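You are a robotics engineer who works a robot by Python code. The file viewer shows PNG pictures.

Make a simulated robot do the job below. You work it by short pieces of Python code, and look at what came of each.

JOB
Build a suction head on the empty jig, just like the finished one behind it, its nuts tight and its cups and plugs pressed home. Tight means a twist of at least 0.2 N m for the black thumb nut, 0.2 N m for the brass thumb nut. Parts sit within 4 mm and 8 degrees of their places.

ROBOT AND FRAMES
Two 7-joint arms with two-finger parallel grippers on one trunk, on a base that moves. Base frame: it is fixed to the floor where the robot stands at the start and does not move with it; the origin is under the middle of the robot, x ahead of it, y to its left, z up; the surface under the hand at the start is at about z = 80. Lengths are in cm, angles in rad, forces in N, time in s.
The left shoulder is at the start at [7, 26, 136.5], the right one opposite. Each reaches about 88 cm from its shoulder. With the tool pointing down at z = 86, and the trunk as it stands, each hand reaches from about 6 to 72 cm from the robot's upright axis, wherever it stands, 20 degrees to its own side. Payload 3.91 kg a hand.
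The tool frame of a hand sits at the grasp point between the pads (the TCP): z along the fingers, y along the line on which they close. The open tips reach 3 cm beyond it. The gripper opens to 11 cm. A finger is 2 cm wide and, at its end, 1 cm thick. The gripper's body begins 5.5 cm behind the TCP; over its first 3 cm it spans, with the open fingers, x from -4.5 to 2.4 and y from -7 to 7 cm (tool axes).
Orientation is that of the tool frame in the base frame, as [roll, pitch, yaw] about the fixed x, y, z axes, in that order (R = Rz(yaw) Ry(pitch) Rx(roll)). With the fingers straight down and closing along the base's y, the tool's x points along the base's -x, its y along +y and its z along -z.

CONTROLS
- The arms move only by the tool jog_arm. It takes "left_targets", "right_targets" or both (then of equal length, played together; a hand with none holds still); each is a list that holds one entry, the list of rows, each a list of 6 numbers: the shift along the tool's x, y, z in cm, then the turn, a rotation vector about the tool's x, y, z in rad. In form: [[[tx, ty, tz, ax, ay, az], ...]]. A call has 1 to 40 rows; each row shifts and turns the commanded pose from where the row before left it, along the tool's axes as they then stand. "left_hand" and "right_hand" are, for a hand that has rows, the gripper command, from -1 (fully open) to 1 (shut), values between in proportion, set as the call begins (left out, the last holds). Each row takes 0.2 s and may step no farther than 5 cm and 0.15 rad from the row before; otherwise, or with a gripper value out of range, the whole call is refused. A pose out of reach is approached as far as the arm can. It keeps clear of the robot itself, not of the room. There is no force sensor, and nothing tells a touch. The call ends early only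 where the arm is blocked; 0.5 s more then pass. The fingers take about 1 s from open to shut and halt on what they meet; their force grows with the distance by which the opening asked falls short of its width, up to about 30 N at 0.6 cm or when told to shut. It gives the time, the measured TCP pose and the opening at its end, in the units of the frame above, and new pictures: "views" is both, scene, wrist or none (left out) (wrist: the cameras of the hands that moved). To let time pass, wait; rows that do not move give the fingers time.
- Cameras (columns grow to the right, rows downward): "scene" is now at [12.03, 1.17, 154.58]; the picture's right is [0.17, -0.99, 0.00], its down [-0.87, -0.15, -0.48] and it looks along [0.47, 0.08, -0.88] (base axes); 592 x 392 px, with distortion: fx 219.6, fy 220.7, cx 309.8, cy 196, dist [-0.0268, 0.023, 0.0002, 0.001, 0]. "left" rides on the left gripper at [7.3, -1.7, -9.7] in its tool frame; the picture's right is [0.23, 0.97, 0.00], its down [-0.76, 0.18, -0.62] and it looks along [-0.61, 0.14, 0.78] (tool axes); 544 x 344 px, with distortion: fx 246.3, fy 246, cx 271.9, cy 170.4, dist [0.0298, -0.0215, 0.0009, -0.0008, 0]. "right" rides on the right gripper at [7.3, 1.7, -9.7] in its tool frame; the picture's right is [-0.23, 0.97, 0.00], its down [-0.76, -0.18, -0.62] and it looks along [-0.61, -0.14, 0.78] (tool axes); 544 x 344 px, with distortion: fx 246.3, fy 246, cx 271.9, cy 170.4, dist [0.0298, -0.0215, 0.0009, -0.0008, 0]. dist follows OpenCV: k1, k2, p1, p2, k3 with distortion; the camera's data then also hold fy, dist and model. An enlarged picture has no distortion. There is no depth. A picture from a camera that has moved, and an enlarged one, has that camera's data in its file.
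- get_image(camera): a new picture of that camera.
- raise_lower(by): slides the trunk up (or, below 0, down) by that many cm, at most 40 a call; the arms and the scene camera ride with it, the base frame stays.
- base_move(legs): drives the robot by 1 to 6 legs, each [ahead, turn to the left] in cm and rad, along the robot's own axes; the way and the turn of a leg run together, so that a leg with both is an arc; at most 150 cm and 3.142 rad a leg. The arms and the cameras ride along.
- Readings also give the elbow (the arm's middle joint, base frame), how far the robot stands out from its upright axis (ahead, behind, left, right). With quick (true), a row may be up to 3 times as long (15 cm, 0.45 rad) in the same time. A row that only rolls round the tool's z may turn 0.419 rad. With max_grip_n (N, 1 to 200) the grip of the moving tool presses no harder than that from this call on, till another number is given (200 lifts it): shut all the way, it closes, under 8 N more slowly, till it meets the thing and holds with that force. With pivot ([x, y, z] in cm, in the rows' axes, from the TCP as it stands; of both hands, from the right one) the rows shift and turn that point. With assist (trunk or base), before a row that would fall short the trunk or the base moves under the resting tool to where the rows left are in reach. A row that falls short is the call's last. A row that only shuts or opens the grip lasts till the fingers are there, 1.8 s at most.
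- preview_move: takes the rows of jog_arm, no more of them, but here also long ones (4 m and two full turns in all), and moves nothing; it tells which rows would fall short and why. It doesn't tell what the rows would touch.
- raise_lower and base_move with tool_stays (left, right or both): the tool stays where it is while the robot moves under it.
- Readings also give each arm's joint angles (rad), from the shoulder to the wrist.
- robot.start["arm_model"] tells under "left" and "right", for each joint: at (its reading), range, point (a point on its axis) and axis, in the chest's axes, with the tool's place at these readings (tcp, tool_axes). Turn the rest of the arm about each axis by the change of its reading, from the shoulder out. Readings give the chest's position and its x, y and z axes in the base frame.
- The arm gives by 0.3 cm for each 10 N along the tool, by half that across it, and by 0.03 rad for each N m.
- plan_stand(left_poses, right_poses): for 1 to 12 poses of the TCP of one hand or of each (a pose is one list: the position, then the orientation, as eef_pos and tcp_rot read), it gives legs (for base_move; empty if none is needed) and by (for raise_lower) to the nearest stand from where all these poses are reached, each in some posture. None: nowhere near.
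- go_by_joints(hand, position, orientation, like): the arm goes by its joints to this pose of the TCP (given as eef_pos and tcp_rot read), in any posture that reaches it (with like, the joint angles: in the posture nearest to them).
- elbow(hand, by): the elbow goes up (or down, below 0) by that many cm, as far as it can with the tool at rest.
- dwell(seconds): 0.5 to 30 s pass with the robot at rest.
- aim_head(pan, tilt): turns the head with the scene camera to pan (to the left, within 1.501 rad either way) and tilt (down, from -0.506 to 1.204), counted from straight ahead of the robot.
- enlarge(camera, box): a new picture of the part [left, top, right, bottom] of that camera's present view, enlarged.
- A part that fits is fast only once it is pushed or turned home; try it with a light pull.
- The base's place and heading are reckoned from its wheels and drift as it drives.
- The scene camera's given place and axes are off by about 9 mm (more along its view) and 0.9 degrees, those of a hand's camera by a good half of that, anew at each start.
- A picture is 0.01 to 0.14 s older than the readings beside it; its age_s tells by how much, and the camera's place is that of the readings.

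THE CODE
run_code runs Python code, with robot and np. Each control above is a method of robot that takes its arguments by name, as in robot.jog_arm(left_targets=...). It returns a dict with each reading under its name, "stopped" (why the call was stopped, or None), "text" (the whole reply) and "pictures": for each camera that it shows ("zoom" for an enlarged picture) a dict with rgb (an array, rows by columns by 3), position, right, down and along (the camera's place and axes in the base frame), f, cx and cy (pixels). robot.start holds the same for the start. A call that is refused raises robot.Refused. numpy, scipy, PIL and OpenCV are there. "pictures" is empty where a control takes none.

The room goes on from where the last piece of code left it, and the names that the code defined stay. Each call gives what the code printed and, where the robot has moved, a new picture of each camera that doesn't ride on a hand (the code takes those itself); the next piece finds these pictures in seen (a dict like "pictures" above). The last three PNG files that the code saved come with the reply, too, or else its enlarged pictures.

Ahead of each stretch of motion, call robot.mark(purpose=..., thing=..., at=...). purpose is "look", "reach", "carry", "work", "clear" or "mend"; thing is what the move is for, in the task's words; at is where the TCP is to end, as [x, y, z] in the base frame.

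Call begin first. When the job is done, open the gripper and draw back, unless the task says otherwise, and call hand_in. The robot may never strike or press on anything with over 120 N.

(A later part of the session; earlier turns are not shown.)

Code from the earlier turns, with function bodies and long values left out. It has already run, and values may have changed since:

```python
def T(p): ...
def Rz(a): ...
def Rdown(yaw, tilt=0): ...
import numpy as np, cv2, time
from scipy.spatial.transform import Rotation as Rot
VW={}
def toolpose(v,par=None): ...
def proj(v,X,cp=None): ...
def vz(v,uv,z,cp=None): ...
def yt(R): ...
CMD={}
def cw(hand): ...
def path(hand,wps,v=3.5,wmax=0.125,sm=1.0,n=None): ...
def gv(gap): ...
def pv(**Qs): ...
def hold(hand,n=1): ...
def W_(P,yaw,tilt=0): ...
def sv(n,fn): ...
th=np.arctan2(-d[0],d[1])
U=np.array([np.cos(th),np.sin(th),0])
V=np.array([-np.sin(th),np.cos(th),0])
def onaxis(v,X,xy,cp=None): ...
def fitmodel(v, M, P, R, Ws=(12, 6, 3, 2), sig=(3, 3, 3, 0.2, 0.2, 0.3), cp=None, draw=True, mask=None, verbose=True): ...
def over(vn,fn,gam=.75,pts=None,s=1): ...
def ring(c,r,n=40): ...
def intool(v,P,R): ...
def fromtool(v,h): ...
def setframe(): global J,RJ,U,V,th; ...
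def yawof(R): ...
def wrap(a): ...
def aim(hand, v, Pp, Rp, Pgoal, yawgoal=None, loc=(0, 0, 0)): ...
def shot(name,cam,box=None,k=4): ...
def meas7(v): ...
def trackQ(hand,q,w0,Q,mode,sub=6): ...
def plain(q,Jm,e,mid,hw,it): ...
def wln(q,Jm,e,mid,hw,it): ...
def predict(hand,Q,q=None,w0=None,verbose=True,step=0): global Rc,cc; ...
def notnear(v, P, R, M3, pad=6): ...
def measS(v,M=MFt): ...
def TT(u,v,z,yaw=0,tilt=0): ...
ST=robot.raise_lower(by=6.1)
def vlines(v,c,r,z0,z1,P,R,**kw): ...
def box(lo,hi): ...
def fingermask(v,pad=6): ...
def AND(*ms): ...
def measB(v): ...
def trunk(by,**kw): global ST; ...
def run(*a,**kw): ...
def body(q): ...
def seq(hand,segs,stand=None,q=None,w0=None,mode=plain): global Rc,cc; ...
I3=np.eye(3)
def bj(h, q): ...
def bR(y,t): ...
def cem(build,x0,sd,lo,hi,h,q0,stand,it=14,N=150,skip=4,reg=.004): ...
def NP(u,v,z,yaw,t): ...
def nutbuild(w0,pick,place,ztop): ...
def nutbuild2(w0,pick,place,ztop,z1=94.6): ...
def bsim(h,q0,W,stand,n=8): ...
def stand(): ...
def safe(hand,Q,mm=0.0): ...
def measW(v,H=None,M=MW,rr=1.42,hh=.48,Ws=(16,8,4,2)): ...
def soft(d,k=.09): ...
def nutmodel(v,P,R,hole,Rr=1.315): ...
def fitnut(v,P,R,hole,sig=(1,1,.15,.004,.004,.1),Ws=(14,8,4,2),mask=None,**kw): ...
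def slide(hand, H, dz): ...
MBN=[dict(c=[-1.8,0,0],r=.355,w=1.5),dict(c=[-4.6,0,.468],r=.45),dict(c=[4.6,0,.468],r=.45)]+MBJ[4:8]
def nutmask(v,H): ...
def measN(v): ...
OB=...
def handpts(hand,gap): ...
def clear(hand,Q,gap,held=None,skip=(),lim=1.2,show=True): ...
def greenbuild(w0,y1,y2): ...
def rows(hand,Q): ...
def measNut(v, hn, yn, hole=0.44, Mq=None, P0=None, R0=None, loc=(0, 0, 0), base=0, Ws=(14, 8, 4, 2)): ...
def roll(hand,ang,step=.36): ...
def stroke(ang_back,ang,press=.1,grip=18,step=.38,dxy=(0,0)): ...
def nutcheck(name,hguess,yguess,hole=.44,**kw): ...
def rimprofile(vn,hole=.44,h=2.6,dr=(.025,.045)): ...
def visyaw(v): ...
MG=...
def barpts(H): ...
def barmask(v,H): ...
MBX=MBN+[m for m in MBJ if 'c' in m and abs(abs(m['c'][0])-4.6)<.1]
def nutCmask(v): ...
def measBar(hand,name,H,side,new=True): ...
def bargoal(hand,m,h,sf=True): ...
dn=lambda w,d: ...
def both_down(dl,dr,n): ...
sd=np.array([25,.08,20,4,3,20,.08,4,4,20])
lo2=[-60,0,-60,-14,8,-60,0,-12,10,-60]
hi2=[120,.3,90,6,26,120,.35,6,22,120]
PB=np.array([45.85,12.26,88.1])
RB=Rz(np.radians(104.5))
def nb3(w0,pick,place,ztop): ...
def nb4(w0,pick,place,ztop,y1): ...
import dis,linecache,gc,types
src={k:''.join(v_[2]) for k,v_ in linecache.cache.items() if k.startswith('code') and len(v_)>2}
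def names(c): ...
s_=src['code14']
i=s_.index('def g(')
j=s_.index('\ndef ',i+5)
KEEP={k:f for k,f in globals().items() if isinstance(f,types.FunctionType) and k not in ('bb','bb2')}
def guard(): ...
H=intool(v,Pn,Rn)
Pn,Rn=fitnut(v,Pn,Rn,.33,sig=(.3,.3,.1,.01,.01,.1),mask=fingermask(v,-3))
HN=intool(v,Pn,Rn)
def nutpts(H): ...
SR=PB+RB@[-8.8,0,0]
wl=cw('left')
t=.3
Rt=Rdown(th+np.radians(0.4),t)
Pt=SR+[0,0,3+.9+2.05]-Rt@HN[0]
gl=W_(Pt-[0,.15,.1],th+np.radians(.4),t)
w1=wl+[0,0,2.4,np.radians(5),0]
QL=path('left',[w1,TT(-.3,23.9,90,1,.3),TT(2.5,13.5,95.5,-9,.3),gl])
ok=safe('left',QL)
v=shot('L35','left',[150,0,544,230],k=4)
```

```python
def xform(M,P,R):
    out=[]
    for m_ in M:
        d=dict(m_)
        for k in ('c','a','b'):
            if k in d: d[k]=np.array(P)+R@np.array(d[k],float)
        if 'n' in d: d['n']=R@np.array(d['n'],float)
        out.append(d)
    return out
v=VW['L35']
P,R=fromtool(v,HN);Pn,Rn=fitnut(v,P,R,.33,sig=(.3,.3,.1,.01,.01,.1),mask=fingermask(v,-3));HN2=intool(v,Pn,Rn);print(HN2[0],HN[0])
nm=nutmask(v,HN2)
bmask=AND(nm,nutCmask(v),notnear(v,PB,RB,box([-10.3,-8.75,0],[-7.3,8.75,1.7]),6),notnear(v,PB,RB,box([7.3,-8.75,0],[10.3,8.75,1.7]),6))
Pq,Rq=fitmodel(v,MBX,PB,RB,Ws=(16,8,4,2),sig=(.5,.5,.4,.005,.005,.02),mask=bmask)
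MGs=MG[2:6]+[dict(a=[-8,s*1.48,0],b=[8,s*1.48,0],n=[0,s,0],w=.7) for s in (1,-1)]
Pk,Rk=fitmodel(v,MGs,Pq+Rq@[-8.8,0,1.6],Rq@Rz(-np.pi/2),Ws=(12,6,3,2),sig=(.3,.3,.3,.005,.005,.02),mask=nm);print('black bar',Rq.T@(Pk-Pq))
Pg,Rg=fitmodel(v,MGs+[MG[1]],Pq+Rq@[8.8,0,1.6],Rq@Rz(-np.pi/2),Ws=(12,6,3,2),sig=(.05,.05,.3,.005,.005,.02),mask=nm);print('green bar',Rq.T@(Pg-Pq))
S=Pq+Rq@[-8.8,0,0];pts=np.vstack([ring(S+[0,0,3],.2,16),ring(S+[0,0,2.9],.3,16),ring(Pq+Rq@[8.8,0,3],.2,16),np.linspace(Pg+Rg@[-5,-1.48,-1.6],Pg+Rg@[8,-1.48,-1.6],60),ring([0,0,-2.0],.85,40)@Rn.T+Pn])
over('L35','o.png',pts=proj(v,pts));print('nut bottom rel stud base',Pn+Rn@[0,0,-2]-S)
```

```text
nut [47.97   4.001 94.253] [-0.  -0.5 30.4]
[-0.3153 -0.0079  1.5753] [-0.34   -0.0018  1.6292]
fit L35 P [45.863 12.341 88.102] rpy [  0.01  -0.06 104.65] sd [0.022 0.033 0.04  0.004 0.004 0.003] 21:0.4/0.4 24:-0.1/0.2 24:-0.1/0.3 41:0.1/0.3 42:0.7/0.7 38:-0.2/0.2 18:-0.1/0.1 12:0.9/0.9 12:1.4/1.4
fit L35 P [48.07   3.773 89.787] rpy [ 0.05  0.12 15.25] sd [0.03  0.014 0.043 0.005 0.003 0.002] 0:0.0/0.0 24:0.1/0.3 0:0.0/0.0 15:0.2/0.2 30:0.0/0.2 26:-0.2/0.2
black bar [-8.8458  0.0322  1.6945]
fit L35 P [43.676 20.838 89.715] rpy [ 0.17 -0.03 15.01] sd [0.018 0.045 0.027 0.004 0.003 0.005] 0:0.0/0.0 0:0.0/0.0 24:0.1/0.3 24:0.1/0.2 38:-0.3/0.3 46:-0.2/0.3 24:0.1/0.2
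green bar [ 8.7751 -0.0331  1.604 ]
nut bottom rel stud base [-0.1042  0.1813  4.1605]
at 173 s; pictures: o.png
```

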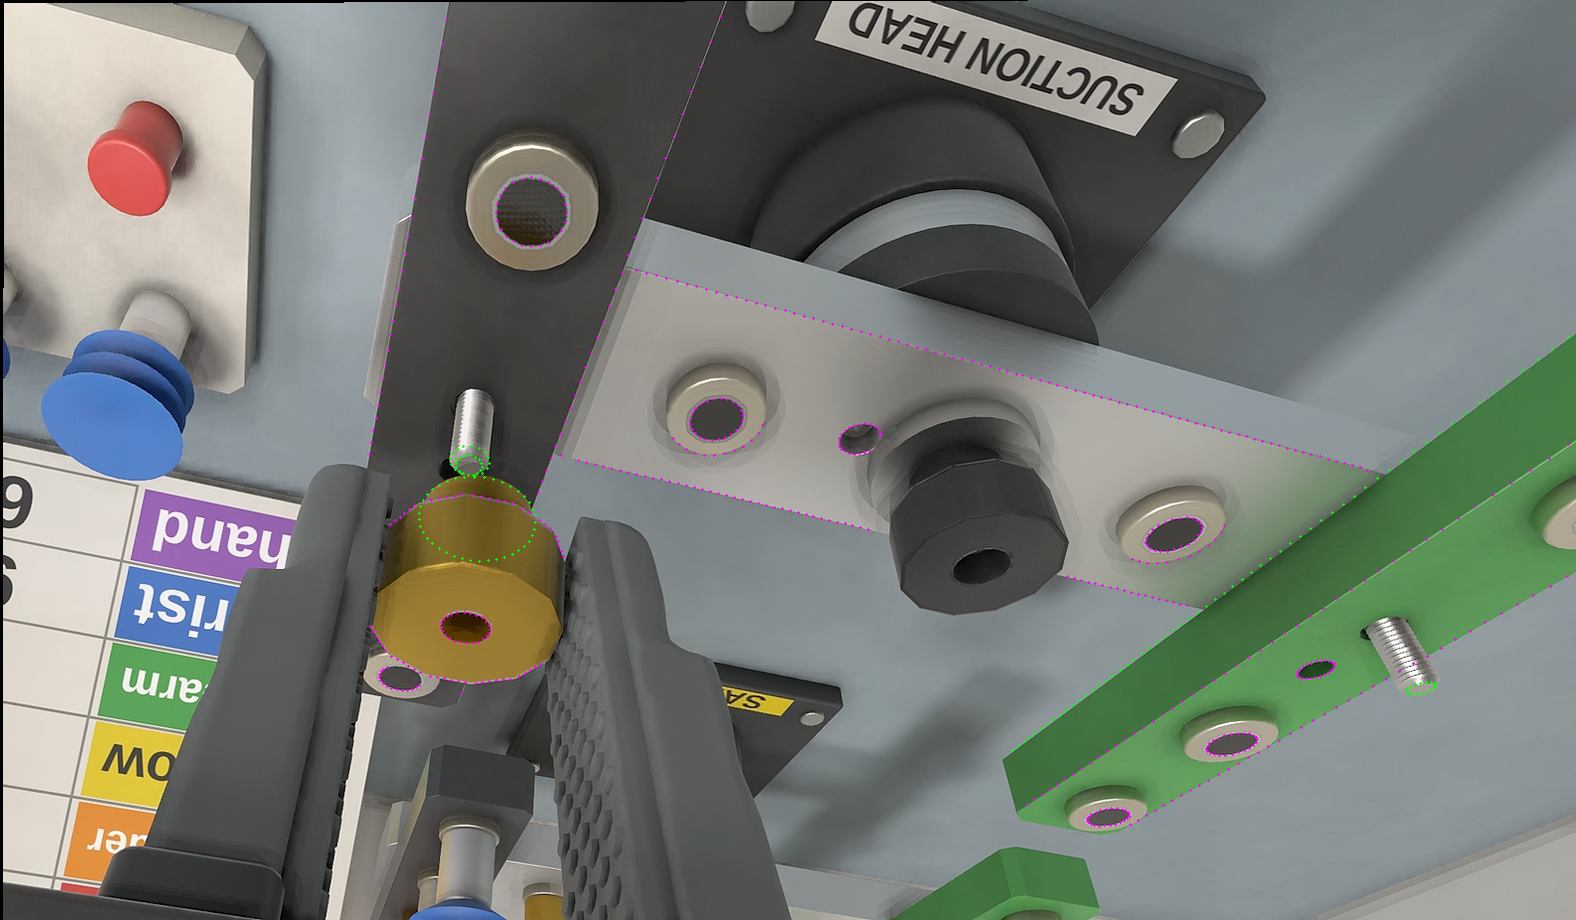

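```python
HN=((HN[0]+HN2[0])/2*0+HN[0]*.65+HN2[0]*.35,HN2[1]);PB,RB=Pq,Rz(yawof(Rq))
def barsmask(v): return AND(notnear(v,PB,RB,box([-10.3,-8.75,0],[-7.3,8.75,1.7]),6),notnear(v,PB,RB,box([7.3,-8.75,0],[10.3,8.75,1.7]),6))
MGs=[dict(m_) for m_ in MG[2:6]]+[dict(a=[-8,s*1.49,0],b=[8,s*1.49,0],n=[0,s,0],w=.7) for s in (1,-1)]
def measPlace(name,side,boxx,hand='left'):
    v=shot(name,hand,boxx,k=4);P,R=fromtool(v,HN);Pf,Rf=fitmodel(v,nutmodel(v,P,R,.33),P,R,Ws=(10,5,2),sig=(.3,.3,.1,.01,.01,.1),mask=fingermask(v,-3),verbose=False)
    Hf=intool(v,Pf,Rf);Hs=slide(hand,Hf,HN[0][2]-Hf[0][2]);print(' nut in hand',Hf[0],'->',Hs[0]);P,R=fromtool(v,Hs)
    Pq,Rq=fitmodel(v,MBX,PB,RB,Ws=(16,8,4,2),sig=(.5,.5,.4,.003,.003,.02),mask=AND(nutmask(v,Hs),nutCmask(v),barsmask(v)))
    S=Pq+Rq@[side*8.8,0,0];d=P+R@[0,0,-2]-S;print(' nut bottom rel stud base (u,v,z)',np.array([d@U,d@V,d[2]]).round(3),'tilt',np.degrees(R[:2,2]).round(2))
    return v,P,R,S
wl=cw('left');P,R=fromtool(v,HN);w=aim('left',v,P,R,S+[0,0,3.27],None,(0,0,-2));w[:3]=wl[:3]+soft(w[:3]-wl[:3],.04)
run(left=np.array([(wl+w)/2,w]))
mp=measPlace('L36',-1,[190,20,500,200]);over('L36','o.png',pts=proj(mp[0],ring(mp[3]+[0,0,1.6],.35,24)))
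```

```text
offset of part [ 0.081 -0.192 -0.862] yaw 0.00 deg
left P [47.27  3.67 94.71] T [-0.73 -8.71 94.71] err [-0.07  0.45  0.17] [-0.002  0.001 -0.003] gap 2.51 q [0.38, -0.131, -1.016, 1.492, -0.033, -1.649, 1.072] elbowT [-22.  18. 109.]
t 173.7 chest [3.18, 0.43, 142.72] stopped: None
 nut in hand [-0.3058 -0.0085  1.5601] -> [-0.3404 -0.0019  1.6103]
fit L36 P [45.789 12.357 88.078] rpy [  0.02  -0.04 104.66] sd [0.019 0.029 0.032 0.003 0.003 0.002] 23:0.5/0.5 24:-0.1/0.2 24:-0.0/0.3 40:0.1/0.4 40:0.6/0.7 37:-0.1/0.1 16:-0.1/0.2 12:1.2/1.2 12:1.5/1.5
 nut bottom rel stud base (u,v,z) [0.044 0.015 3.215] tilt [-0.75 -0.38]
at 174 s; pictures: scene, o.png
```

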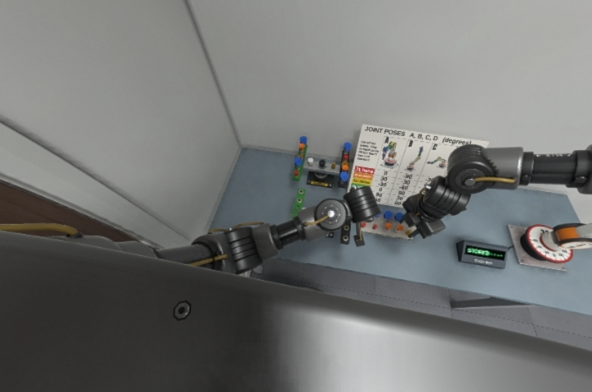

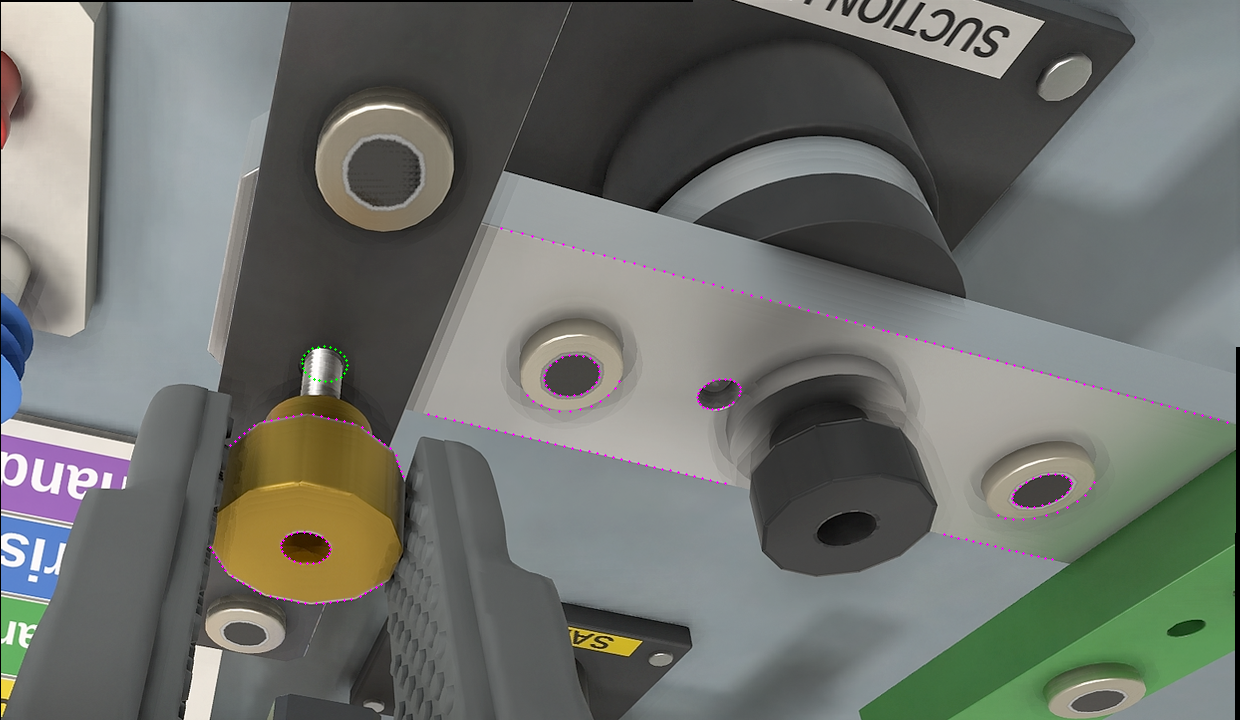

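```python
wl=cw('left');w=wl.copy();w[:2]-=.02*U[:2]
robot.mark(purpose='carry',thing='brass thumb nut',at=list(wl[:3]-[0,0,1]))
run(left=np.array([dn(w,.3),dn(w,.62)]))
mp=measPlace('L37',-1,[190,20,500,200]);z1=(mp[1]+mp[2]@[0,0,-2]-mp[3])[2]
if z1<2.72:
    w=cw('left');run(left=np.array([dn(w,.2),dn(w,.4)]));mp=measPlace('L38',-1,[190,20,500,200])
over(mp[0]['name'],'o.png')
```

```text
left P [47.26  3.69 94.71] T [-0.74 -8.69 94.71] err [-0.06  0.48  0.79] [-0.002  0.001 -0.003] gap 2.51 q [0.38, -0.129, -1.016, 1.492, -0.033, -1.649, 1.07] elbowT [-22.  18. 109.]
t 174.2 chest [3.17, 0.45, 142.72] stopped: None
!! ["left hand out of reach, approached as far as the arm can: row 2 (row 2: the arm would meet the robot's body; short by 0.3 cm and 0.0 rad)"]
 nut in hand [-0.3065 -0.0087  1.5609] -> [-0.3405 -0.0022  1.6103]
fit L37 P [45.794 12.367 88.089] rpy [  0.02  -0.04 104.66] sd [0.019 0.028 0.032 0.003 0.003 0.002] 23:0.4/0.5 24:-0.2/0.2 24:-0.0/0.3 40:0.1/0.3 40:0.7/0.8 37:-0.1/0.1 16:-0.0/0.1 12:1.2/1.2 12:1.5/1.5
 nut bottom rel stud base (u,v,z) [0.031 0.027 3.208] tilt [-0.74 -0.36]
at 174 s; pictures: scene, o.png
```

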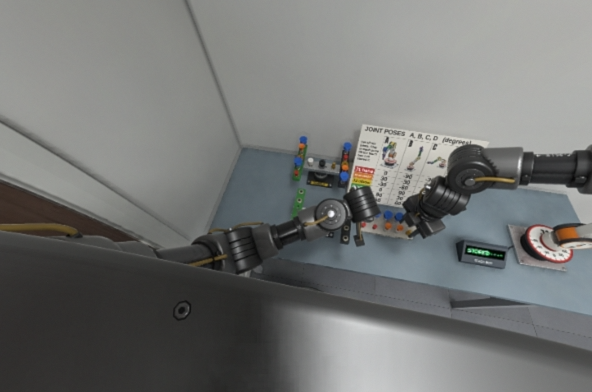

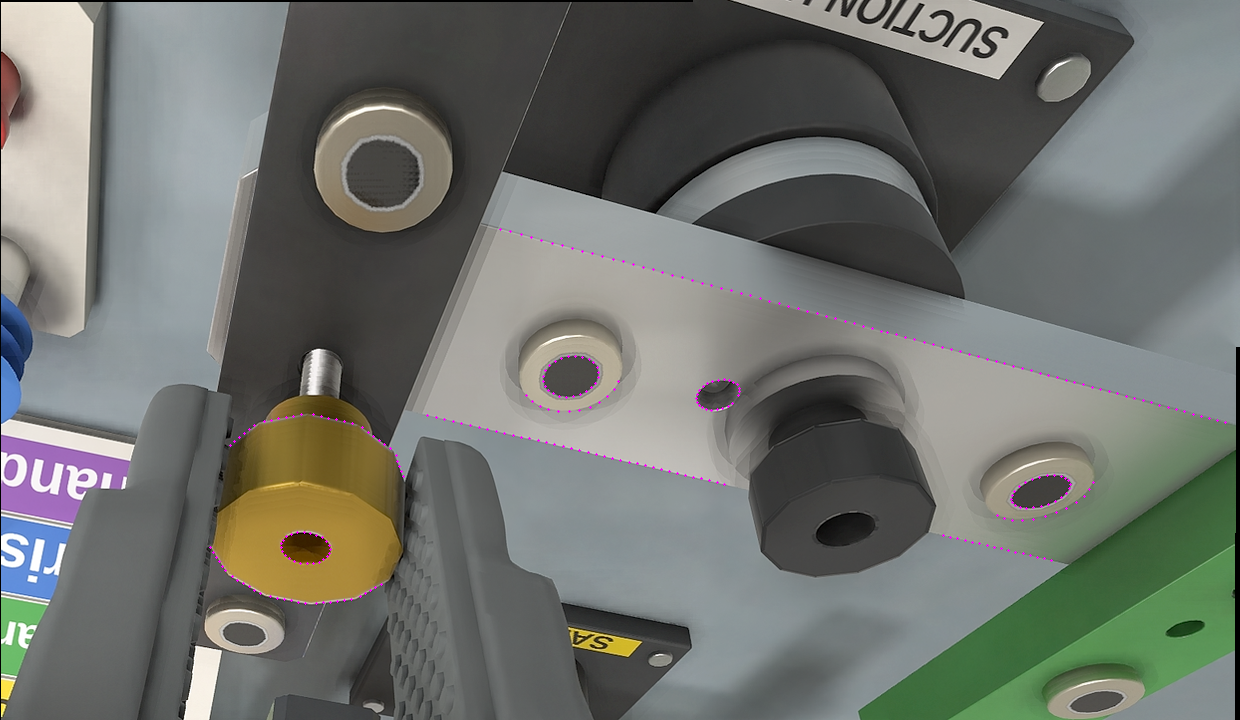

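```python
CMD['left']['w']=wl.copy()
trunk(-.62)
mp=measPlace('L38',-1,[190,20,500,200]);z1=(mp[1]+mp[2]@[0,0,-2]-mp[3])[2]
if z1<2.72:
    trunk(-.4);mp=measPlace('L39',-1,[190,20,500,200])
over(mp[0]['name'],'o.png')
```

```text
left P [47.21  3.49 93.95] T [-0.84 -8.87 93.95] err [-0.13  0.27  0.03] [ 0.     0.001 -0.002] gap 2.51 q [0.38, -0.129, -1.025, 1.485, -0.019, -1.642, 1.065] elbowT [-22.  18. 108.]
right P [ 50.31 -14.41  97.22] T [ -2.6  -26.95  97.22] err [ 0.37  0.15 -0.16] [-0.    -0.005 -0.001] gap 3.96 q [1.422, 0.625, -2.101, 1.93, -1.019, -0.325, 0.709] elbowT [ -6. -47. 136.]
t 175.1 chest [3.13, 0.43, 142.37] stopped: None
 nut in hand [-0.3038 -0.0087  1.5574] -> [-0.3403 -0.0017  1.6103]
fit L38 P [45.872 12.293 88.067] rpy [  0.03  -0.06 104.57] sd [0.02  0.03  0.032 0.003 0.003 0.002] 22:0.4/0.5 24:-0.1/0.2 24:0.0/0.3 40:0.2/0.2 38:0.7/0.7 27:-0.1/0.1 15:-0.1/0.1 12:1.3/1.3 12:1.5/1.5
 nut bottom rel stud base (u,v,z) [-0.04  -0.036  2.511] tilt [-0.62 -0.44]
left P [47.24  3.52 93.57] T [-0.8  -8.85 93.57] err [-0.1   0.3   0.05] [-0.002  0.001 -0.003] gap 2.51 q [0.38, -0.129, -1.021, 1.489, -0.017, -1.646, 1.061] elbowT [-22.  18. 108.]
right P [ 50.28 -14.5   96.84] T [ -2.65 -27.03  96.84] err [ 0.34  0.06 -0.14] [-0.    -0.005  0.   ] gap 3.96 q [1.426, 0.627, -2.103, 1.934, -1.021, -0.325, 0.71] elbowT [ -6. -47. 136.]
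t 175.9 chest [3.09, 0.45, 141.96] stopped: None
 nut in hand [-0.308  -0.0075  1.5677] -> [-0.3374 -0.0018  1.6103]
fit L39 P [45.844 12.333 88.019] rpy [  0.02  -0.04 104.58] sd [0.02  0.03  0.031 0.003 0.003 0.002] 23:0.4/0.5 24:-0.1/0.2 24:0.0/0.3 40:0.1/0.3 37:0.5/0.6 25:-0.2/0.2 15:-0.1/0.1 12:1.3/1.3 12:1.6/1.6
 nut bottom rel stud base (u,v,z) [-0.021 -0.014  2.166] tilt [-0.52 -0.35]
at 176 s; pictures: scene, o.png
```

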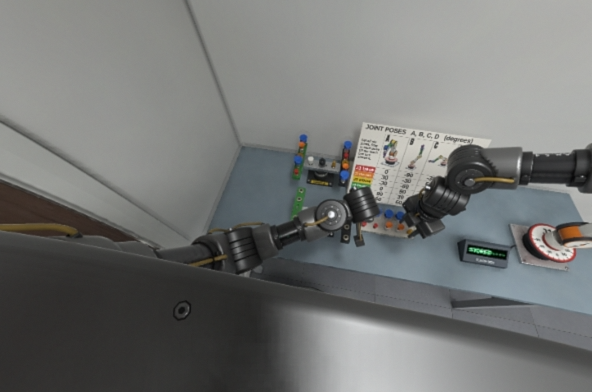

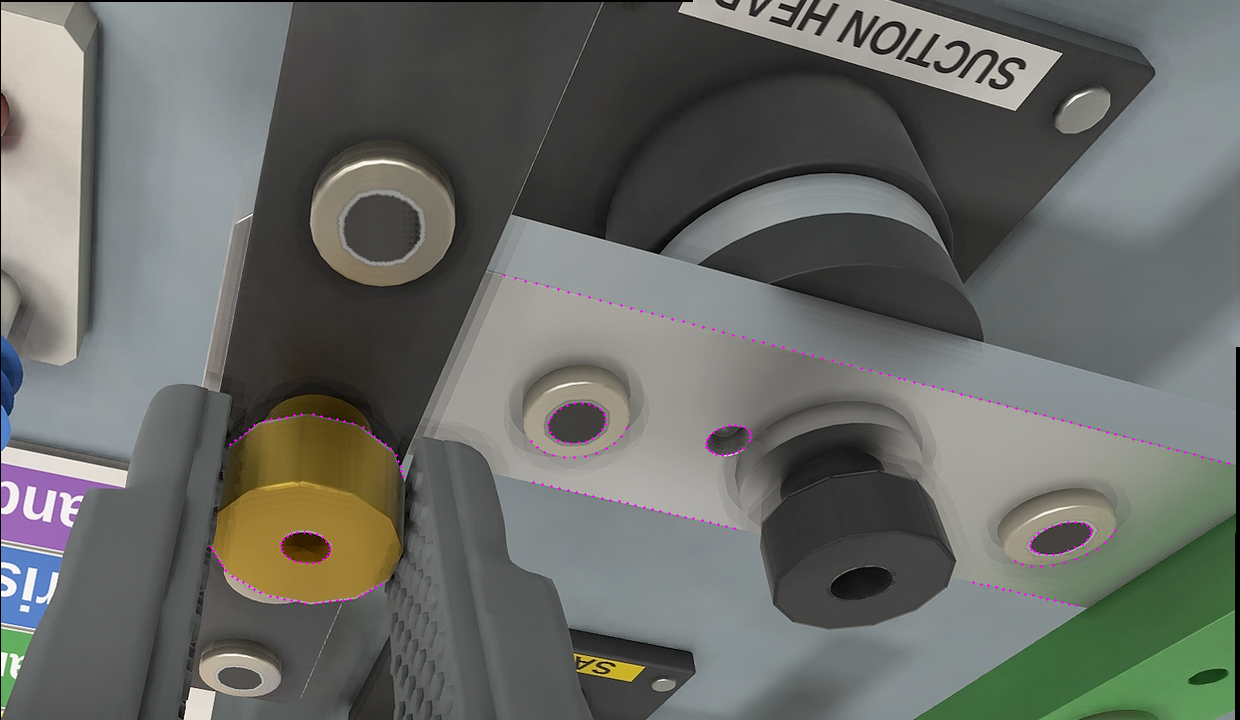

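```python
robot.mark(purpose='clear',thing='brass thumb nut',at=list(cw('left')[:3]+[0,0,1]))
run(left=hold('left'),lg=gv(4.0),quiet=True)
trunk(1.02)
v=shot('L40','left',[190,20,500,200],k=4);sv('L40','o.png')
OB['nutR']=('c',0,-8.8,1.32,92.25)
ql=np.array(ST['left_joint angles']);wl=cw('left');st=stand();w0b=wl+[0,0,1.7,0,0]
M,q=bsim('left',ql,np.array([[wl,w0b]]),st);q2=q[0];print(M[0,-1])
def nb5(w0,pick,place,ztop):
    def b(x):
        y1,t,y2=x[:3]
        return [w0,TT(x[10],4,95.8,x[11],x[12]),TT(x[3],x[4],94.8,x[5],x[6]),NP(*pick,87,y1,t),NP(*pick,83.7,y1,t),NP(*pick,86,y1,t),TT(x[7],x[8],ztop-1.5,x[9],t),NP(*place,ztop,y2,t),NP(*place,ztop-1.9,y2,t)]
    return b
bb=nb5(w0b,(-9.3,30.5),(0,8.8),95.6)
bA2=cem(bb,[18,.08,-1,2,18,-18,.09,-1.3,18,-18,1,-5,.22],np.r_[sd*.7,3,12,.06],lo2+[-8,-50,0],hi2+[6,60,.35],'left',q2,st,it=14,N=150)
WA2=bb(bA2[1]);print(bA2[2][::4,:6].round(2))
```

```text
left P [47.11  3.56 94.68] T [-0.92 -8.78 94.68] err [-0.23  0.34  0.14] [-0.002  0.001 -0.003] gap 3.98 q [0.38, -0.129, -1.025, 1.499, -0.003, -1.656, 1.049] elbowT [-21.  18. 109.]
right P [ 50.32 -14.55  97.81] T [ -2.63 -27.09  97.81] err [ 0.38  0.01 -0.19] [-0.    -0.005 -0.001] gap 3.96 q [1.435, 0.628, -2.107, 1.941, -1.023, -0.321, 0.716] elbowT [ -6. -47. 137.]
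t 177.3 chest [3.12, 0.44, 142.71] stopped: None
[0.3605 0.0169 0.2627 1.3835 0.8415 1.8751 0.0999]
score 0.058 x [24.14  0.1  18.47  6.   20.09  4.21  0.08 -1.86 20.47  2.62 -0.77 -0.86  0.23] 
   margins wall,body,j6,j5,j4,j7 [0.06 0.06 0.07 1.33 0.43 2.04] q [ 0.16 -0.01 -0.51  1.74  0.   -1.83  0.85]
[[0.33 0.04 0.25 1.37 0.8  1.9 ]
 [0.2  0.09 0.21 1.34 0.65 2.04]
 [0.13 0.09 0.19 1.33 0.56 2.25]
 [0.14 0.06 0.15 1.33 0.6  2.51]
 [0.11 0.07 0.14 1.34 0.64 2.65]
 [0.06 0.09 0.24 1.37 0.5  2.62]
 [0.08 0.07 0.37 1.34 0.46 2.64]
 [0.08 0.06 0.42 1.34 0.52 2.64]
 [0.08 0.06 0.45 1.34 0.55 2.64]
 [0.08 0.07 0.41 1.34 0.51 2.64]
 [0.07 0.08 0.35 1.35 0.47 2.63]
 [0.07 0.09 0.21 1.37 0.43 2.64]
 [0.1  0.07 0.11 1.33 0.45 2.59]
 [0.12 0.07 0.09 1.36 0.51 2.28]
 [0.15 0.07 0.08 1.38 0.58 2.08]
 [0.15 0.07 0.11 1.38 0.6  2.08]]
at 177 s; pictures: scene, o.png
```

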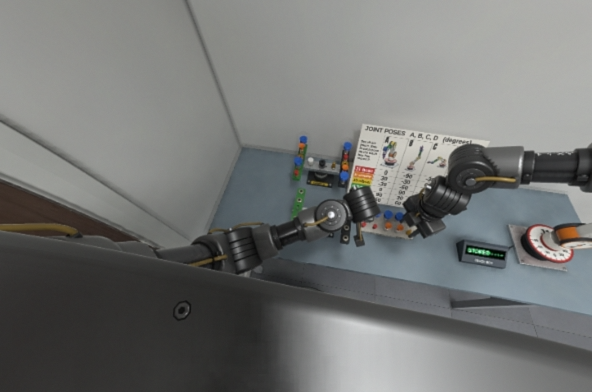

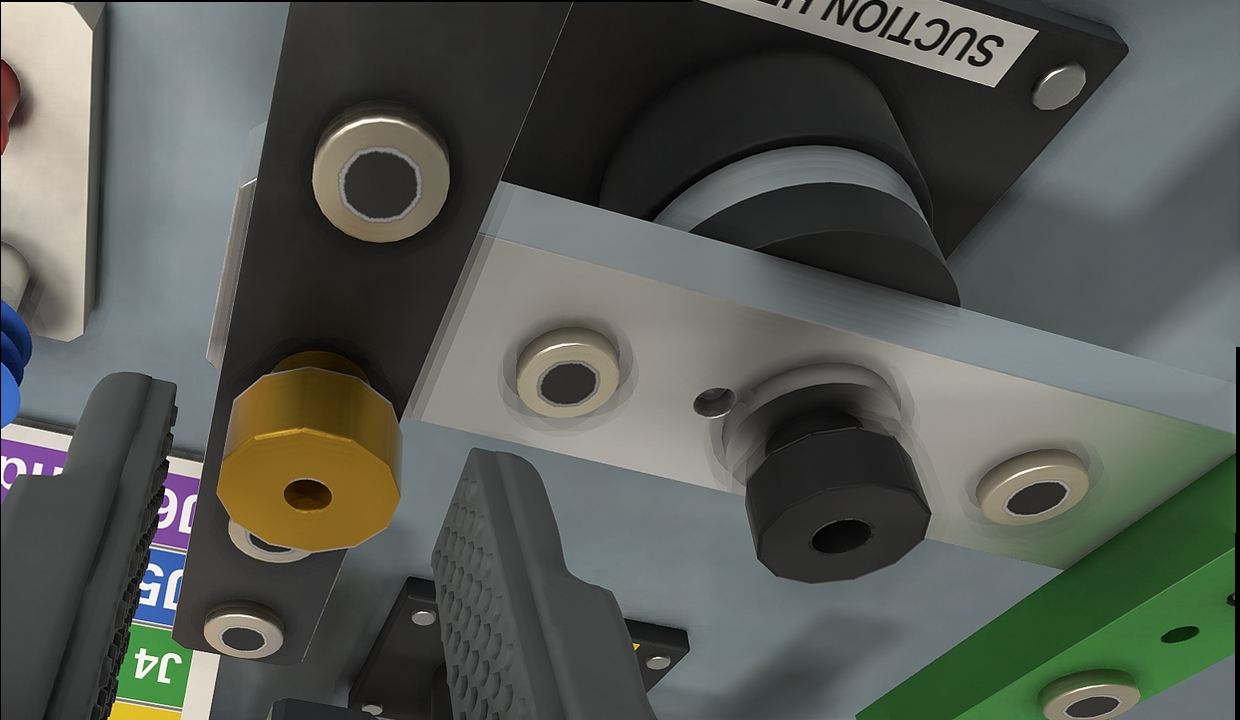

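```python
guard()
SR=PB+RB@[-8.8,0,0];wr=cw('right')
gr=W_(np.r_[SR[:2],96.1]-[.3,.12,-.15],th+np.radians(330.4),0)
QR=path('right',[TT(-2,-21,97.5,230),gr],wmax=.14);QL=path('left',WA2[:4]);print(len(QL),len(QR))
QL=np.vstack([QL,np.repeat(QL[-1:],len(QR)-len(QL),0)])
print(np.c_[np.array([T(q[:3]) for q in QL]),np.degrees(QL[:,3]-th),np.array([T(q[:3]) for q in QR]),np.degrees(QR[:,3]-th)].round(1))
a=clear('left',QL,4.1,lim=2);b=clear('right',QR,4,lim=2);ok=safe('left',QL) and safe('right',QR);pv(left=QL,right=QR)
w1=gr+[0,0,-2.3,0,0];Qs=np.vstack([QR[::2],gr,w1,np.linspace(w1,w1-[0,0,0,np.radians(330),0],16)[1:]])
M,q=bsim('right',np.array(ST['right_joint angles']),np.array([np.vstack([wr,Qs])]),st);print(M[0,-128::8,:6].round(2),q)
```

```text
17 28
[[ -0.8  -9.1  95.    0.4  -3.  -26.9  98.  121.2]
 [ -0.8  -7.3  96.1   0.2  -2.9 -26.6  98.  128.2]
 [ -0.8  -3.9  96.1  -0.1  -2.9 -26.1  97.9 136.2]
 [ -0.8  -0.4  95.9  -0.4  -2.8 -25.7  97.9 144.3]
 [ -0.7   3.1  95.8  -0.7  -2.7 -25.2  97.9 152.4]
 [  0.3   6.4  95.6  -0.1  -2.6 -24.8  97.8 160.5]
 [  1.6   9.7  95.4   0.9  -2.6 -24.3  97.8 168.6]
 [  3.   12.9  95.2   1.9  -2.5 -23.9  97.7 176.7]
 [  4.3  16.1  95.    3.   -2.4 -23.5  97.7 184.8]
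 [  5.4  19.2  94.8   4.1  -2.3 -23.   97.7 192.9]
 [  3.9  21.5  93.8   6.8  -2.3 -22.6  97.6 200.9]
 [  1.3  23.2  92.4  10.3  -2.2 -22.1  97.6 209. ]
 [ -1.4  25.   91.1  13.8  -2.1 -21.7  97.6 217.1]
 [ -4.1  26.8  89.7  17.2  -2.  -21.3  97.5 225.2]
 [ -6.8  28.6  88.4  20.7  -1.9 -20.6  97.5 233.3]
 [ -9.1  30.1  87.2  23.6  -1.8 -19.6  97.4 241.4]
 [ -9.5  30.4  87.   24.1  -1.7 -18.6  97.3 249.5]
 [ -9.5  30.4  87.   24.1  -1.5 -17.7  97.2 257.5]
 [ -9.5  30.4  87.   24.1  -1.4 -16.7  97.1 265.6]
 [ -9.5  30.4  87.   24.1  -1.2 -15.7  97.  273.7]
 [ -9.5  30.4  87.   24.1  -1.1 -14.7  96.9 281.8]
 [ -9.5  30.4  87.   24.1  -0.9 -13.7  96.8 289.9]
 [ -9.5  30.4  87.   24.1  -0.8 -12.7  96.7 298. ]
 [ -9.5  30.4  87.   24.1  -0.7 -11.8  96.6 306.1]
 [ -9.5  30.4  87.   24.1  -0.5 -10.8  96.5 314.2]
 [ -9.5  30.4  87.   24.1  -0.4  -9.8  96.4 322.2]
 [ -9.5  30.4  87.   24.1  -0.2  -9.   96.3 329.2]
 [ -9.5  30.4  87.   24.1  -0.2  -8.8  96.2 330.4]]
  near: [('studL', 1.51, 'row 5', 'hand'), ('studR', 1.64, 'row 0', 'hand'), ('blackbar', 1.45, 'row 0', 'hand'), ('nutR', 0.38, 'row 1', 'hand')]
  near: [('nutR', 1.06, 'row 26', 'hand')]
  model: wall,body,j6,j5,j4,j7 [0.06 0.02 0.13 1.33 0.45 1.87] end q [-0.22  0.01  0.11  1.91  0.05 -1.6   0.28] elbow [-42.  27. 105.]
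preview {'left': 28} every row is in reach
  model: wall,body,j6,j5,j4,j7 [1.   0.35 1.64 0.36 0.41 0.39] end q [ 1.58 -0.02 -2.43  1.7  -0.72 -0.09 -2.54] elbow [  0. -24. 141.]
preview {'right': 28} right hand would fall short: row 22, 23, 24, 25, 26, 27 (row 22: the arm would meet the other arm; short by 1.0 cm and 0.14 rad; the last pose is in reach with the trunk moved by -20.0 cm; with assist the robot looks for a place from which the rows are in reach)
preview {'left': 28, 'right': 28} every row is in reach
[[ 1.    0.35  1.86  0.67  0.67  0.38]
 [ 1.    0.35  1.85  0.68  0.72  0.4 ]
 [ 1.    0.38  1.83  0.61  0.73  0.75]
 [ 1.    0.42  1.8   0.54  0.74  1.09]
 [ 1.    0.45  1.78  0.48  0.75  1.44]
 [ 1.    0.47  1.75  0.41  0.76  1.8 ]
 [ 1.    0.49  1.72  0.35  0.76  2.15]
 [ 1.    0.51  1.69  0.3   0.77  2.5 ]
 [ 1.    0.53  1.66  0.25  0.78  2.86]
 [ 1.    0.54  1.63  0.2   0.79  2.63]
 [ 1.    0.56  1.6   0.15  0.8   2.27]
 [ 1.    0.56  1.57  0.1   0.81  1.9 ]
 [ 1.    0.57  1.54  0.06  0.82  1.54]
 [ 1.    0.57  1.51  0.02  0.83  1.17]
 [ 1.    0.58  1.48 -0.02  0.84  0.81]
 [ 1.    0.58  1.45 -0.06  0.85  0.44]] [[ 1.0163  0.2069 -1.5021  1.5066 -1.4748 -0.5362  2.8045]]
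at 177 s; pictures: scene
```

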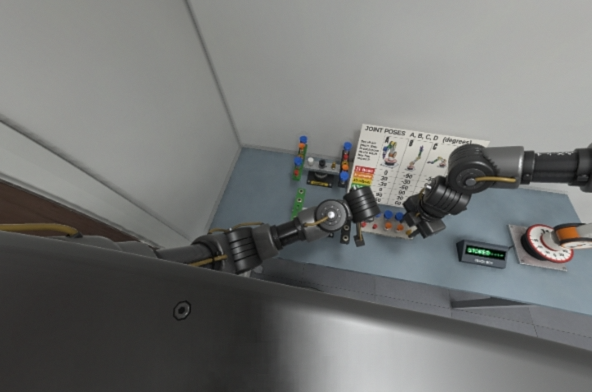

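```python
wl=cw('left');QL=np.vstack([wl+[0,0,.9,0,0],wl+[0,0,1.75,0,0],QL[1:-1]]);QL[2]=QL[2]*.6+QL[1]*.4;QL[2,2]=96.3
a=clear('left',QL,4.1,lim=2);pv(left=QL,right=QR)
if safe('left',QL) and a>.5:
    robot.mark(purpose='reach',thing='brass thumb nuts',at=list(gr[:3]))
    run(left=QL,right=QR,rg=gv(3.8),lg=gv(4.2))
    shot('L41','left',[170,40,390,230],k=4);shot('R39','right',[100,0,470,200],k=4);sv('L41','o.png');sv('R39','o2.png')
```

```text
near: [('studL', 1.51, 'row 6', 'hand'), ('studR', 1.7, 'row 0', 'hand'), ('blackbar', 1.59, 'row 0', 'hand'), ('nutR', 0.37, 'row 0', 'hand')]
preview {'left': 28, 'right': 28} every row is in reach
  model: wall,body,j6,j5,j4,j7 [0.06 0.02 0.13 1.33 0.45 1.87] end q [-0.22  0.01  0.11  1.91  0.05 -1.6   0.28] elbow [-42.  27. 105.]
preview {'left': 28} every row is in reach
at 177 s; pictures: scene
```

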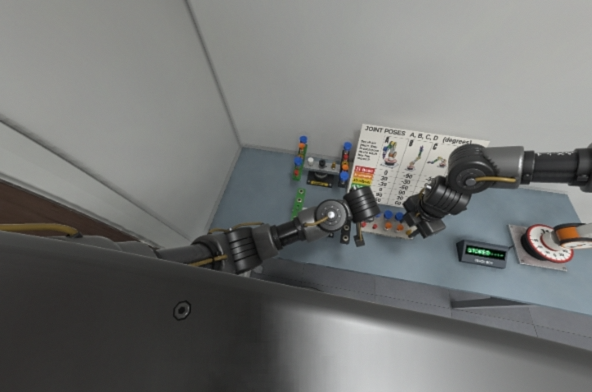

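```python
robot.mark(purpose='reach',thing='brass thumb nuts',at=list(gr[:3]))
run(left=QL,right=QR,rg=gv(3.8),lg=gv(4.2))
shot('L41','left',[170,40,390,230],k=4);shot('R39','right',[100,0,470,200],k=4);sv('L41','o.png');sv('R39','o2.png')
```

```text
left P [28.29 39.37 87.  ] T [-9.55 30.75 87.  ] err [-0.15  0.3   0.  ] [-0.001  0.001  0.001] gap 4.19 q [-0.222, 0.033, 0.058, 1.922, 0.216, -1.614, 0.175] elbowT [-42.  28. 105.]
right P [48.2   3.93 96.08] T [ 0.23 -8.71 96.08] err [ 0.41  0.22 -0.17] [-0.003 -0.001  0.002] gap 3.74 q [1.497, 0.059, -2.264, 1.667, -0.885, -0.136, -2.627] elbowT [  0. -27. 138.]
t 183.4 chest [3.16, 0.47, 142.66] stopped: None
at 183 s; pictures: scene, o.png, o2.png
```

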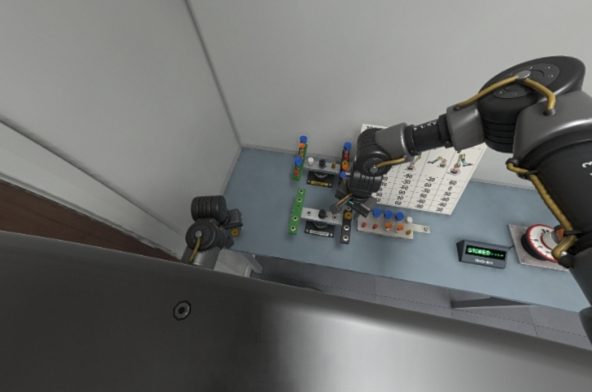

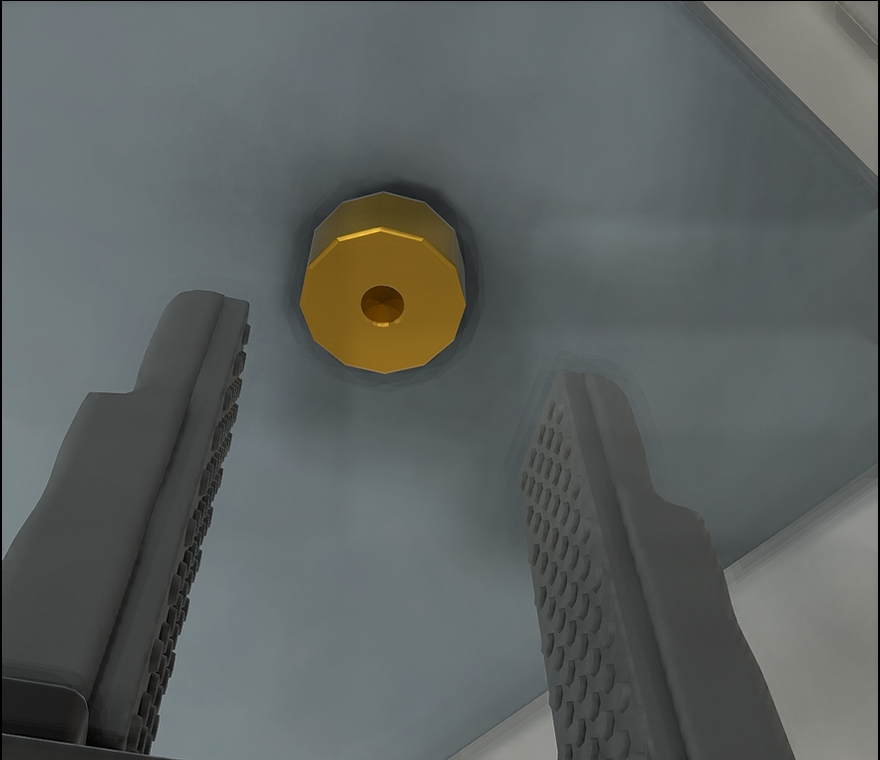

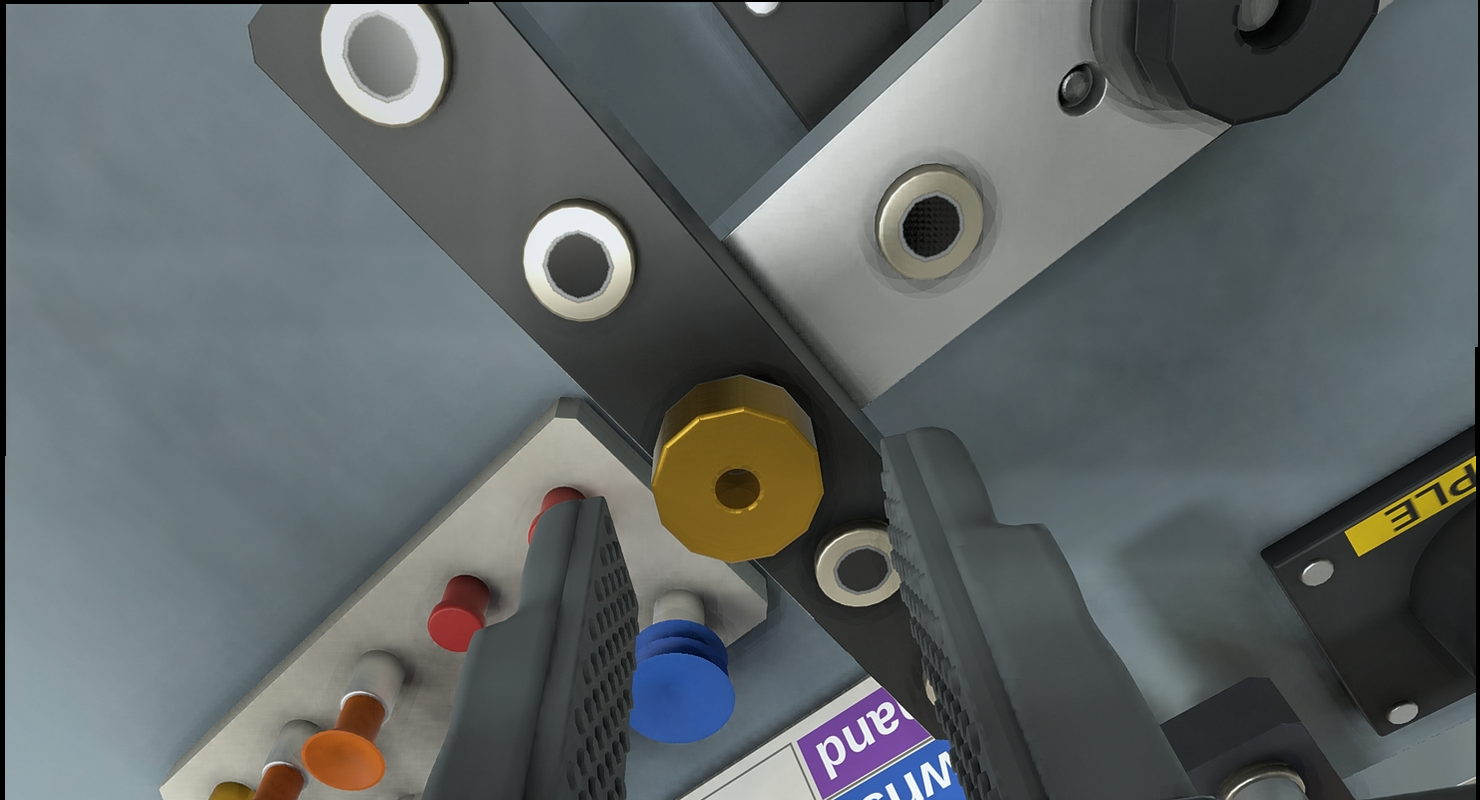

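```python
def headmodel(side):
    return [m_ for m_ in MBN]+xform(MGs,[side*8.8,0,1.6],Rz(-np.pi/2+BYAW[side]))
BYAW={1:np.radians(.4),-1:np.radians(.6)}
def measBrass(name,side,hn,yn,boxx=[100,0,470,200],new=True,hand='right'):
    # hn: nut top over the bar's top
    v=shot(name,hand,boxx,k=4) if new else VW[name];loc=np.array([side*8.8,0,1.6])
    mk_=AND(notnear(v,PB+RB@loc,I3,np.vstack([ring([0,0,hn],1.4),ring([0,0,hn-1.2],1.4),ring([0,0,0],.9)]),12),fingermask(v),nutCmask(v))
    Pk,Rk=fitmodel(v,MGs,PB+RB@loc,RB@Rz(-np.pi/2+BYAW[side]),Ws=(20,10,4,2),sig=(.4,.4,.15,.004,.004,.02),mask=mk_,verbose=False)
    Pq,Rq=fitmodel(v,MBN,Pk-RB@loc,RB,Ws=(16,8,4,2),sig=(.2,.2,.05,.004,.004,.02),mask=AND(mk_,barsmask(v)),verbose=False)
    A=Pk
    Pn,Rn=fitmodel(v,nutmodel(v,A+[0,0,hn],Rz(yn),.33),A+[0,0,hn],Rz(yn),Ws=(14,8,4,2),sig=(.05,.05,.3,.01,.01,.15),mask=fingermask(v,-3),verbose=False)
    zz=onaxis(v,Pn,A)[0]-A[2];Pt,Rt=toolpose(v);lag=Rot.from_matrix(Rt@CMD[hand]['R'].T).as_rotvec()[2]
    print('bar',Pk.round(2),'yaw %.2f tilt'%np.degrees(yawof(Rk)),np.degrees(Rk[:2,2]).round(1),'beam yaw %.2f'%np.degrees(yawof(Rq)),'bar in beam',(Rq.T@(Pk-Pq)).round(2),'\n   nut rel',(Pn-A).round(2),'h on axis %.3f'%zz,'yaw %.1f'%(np.degrees(yawof(Rn))%30),'in hand %.1f'%(np.degrees(yawof(Rn)-yt(Rt)[0])%30),'| tool rel axis',(Pt-A).round(2),'lag %.4f gap %.2f'%(lag,v['gap']))
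    return dict(A=A,h=zz,yn=yawof(Rn),Pn=Pn,Pt=Pt,Rt=Rt,Pq=Pq,Rq=Rq,Rk=Rk,lag=lag,v=v)
mb=measBrass('R39',-1,2.5,np.radians(30.4),new=False);over('R39','o2.png')
v=VW['L41'];C=vz(v,(382,303),82.0)
for y0 in (0,15): Pn,Rn=fitnut(v,C,Rz(np.radians(23.6+y0)),.33,sig=(1,1,.3,.004,.004,.2))
print(T(Pn),np.degrees(yawof(Rn)-th)%30);over('L41','o.png')
```

```text
bar [48.05  3.77 89.69] yaw 15.32 tilt [0. 0.] beam yaw 104.53 bar in beam [-8.83 -0.03  1.63] 
   nut rel [-0.03 -0.    2.49] h on axis 2.443 yaw 0.7 in hand 14.7 | tool rel axis [0.18 0.1  6.33] lag 0.0028 gap 3.74
nut [28.496 39.234 82.005] [-0.  -0.  23.5]
nut [28.477 39.213 82.05 ] [ 0. -0. 42.]
[-9.4134 30.5452 82.0499] 26.60660649356229
at 183 s; pictures: o2.png, o.png
```

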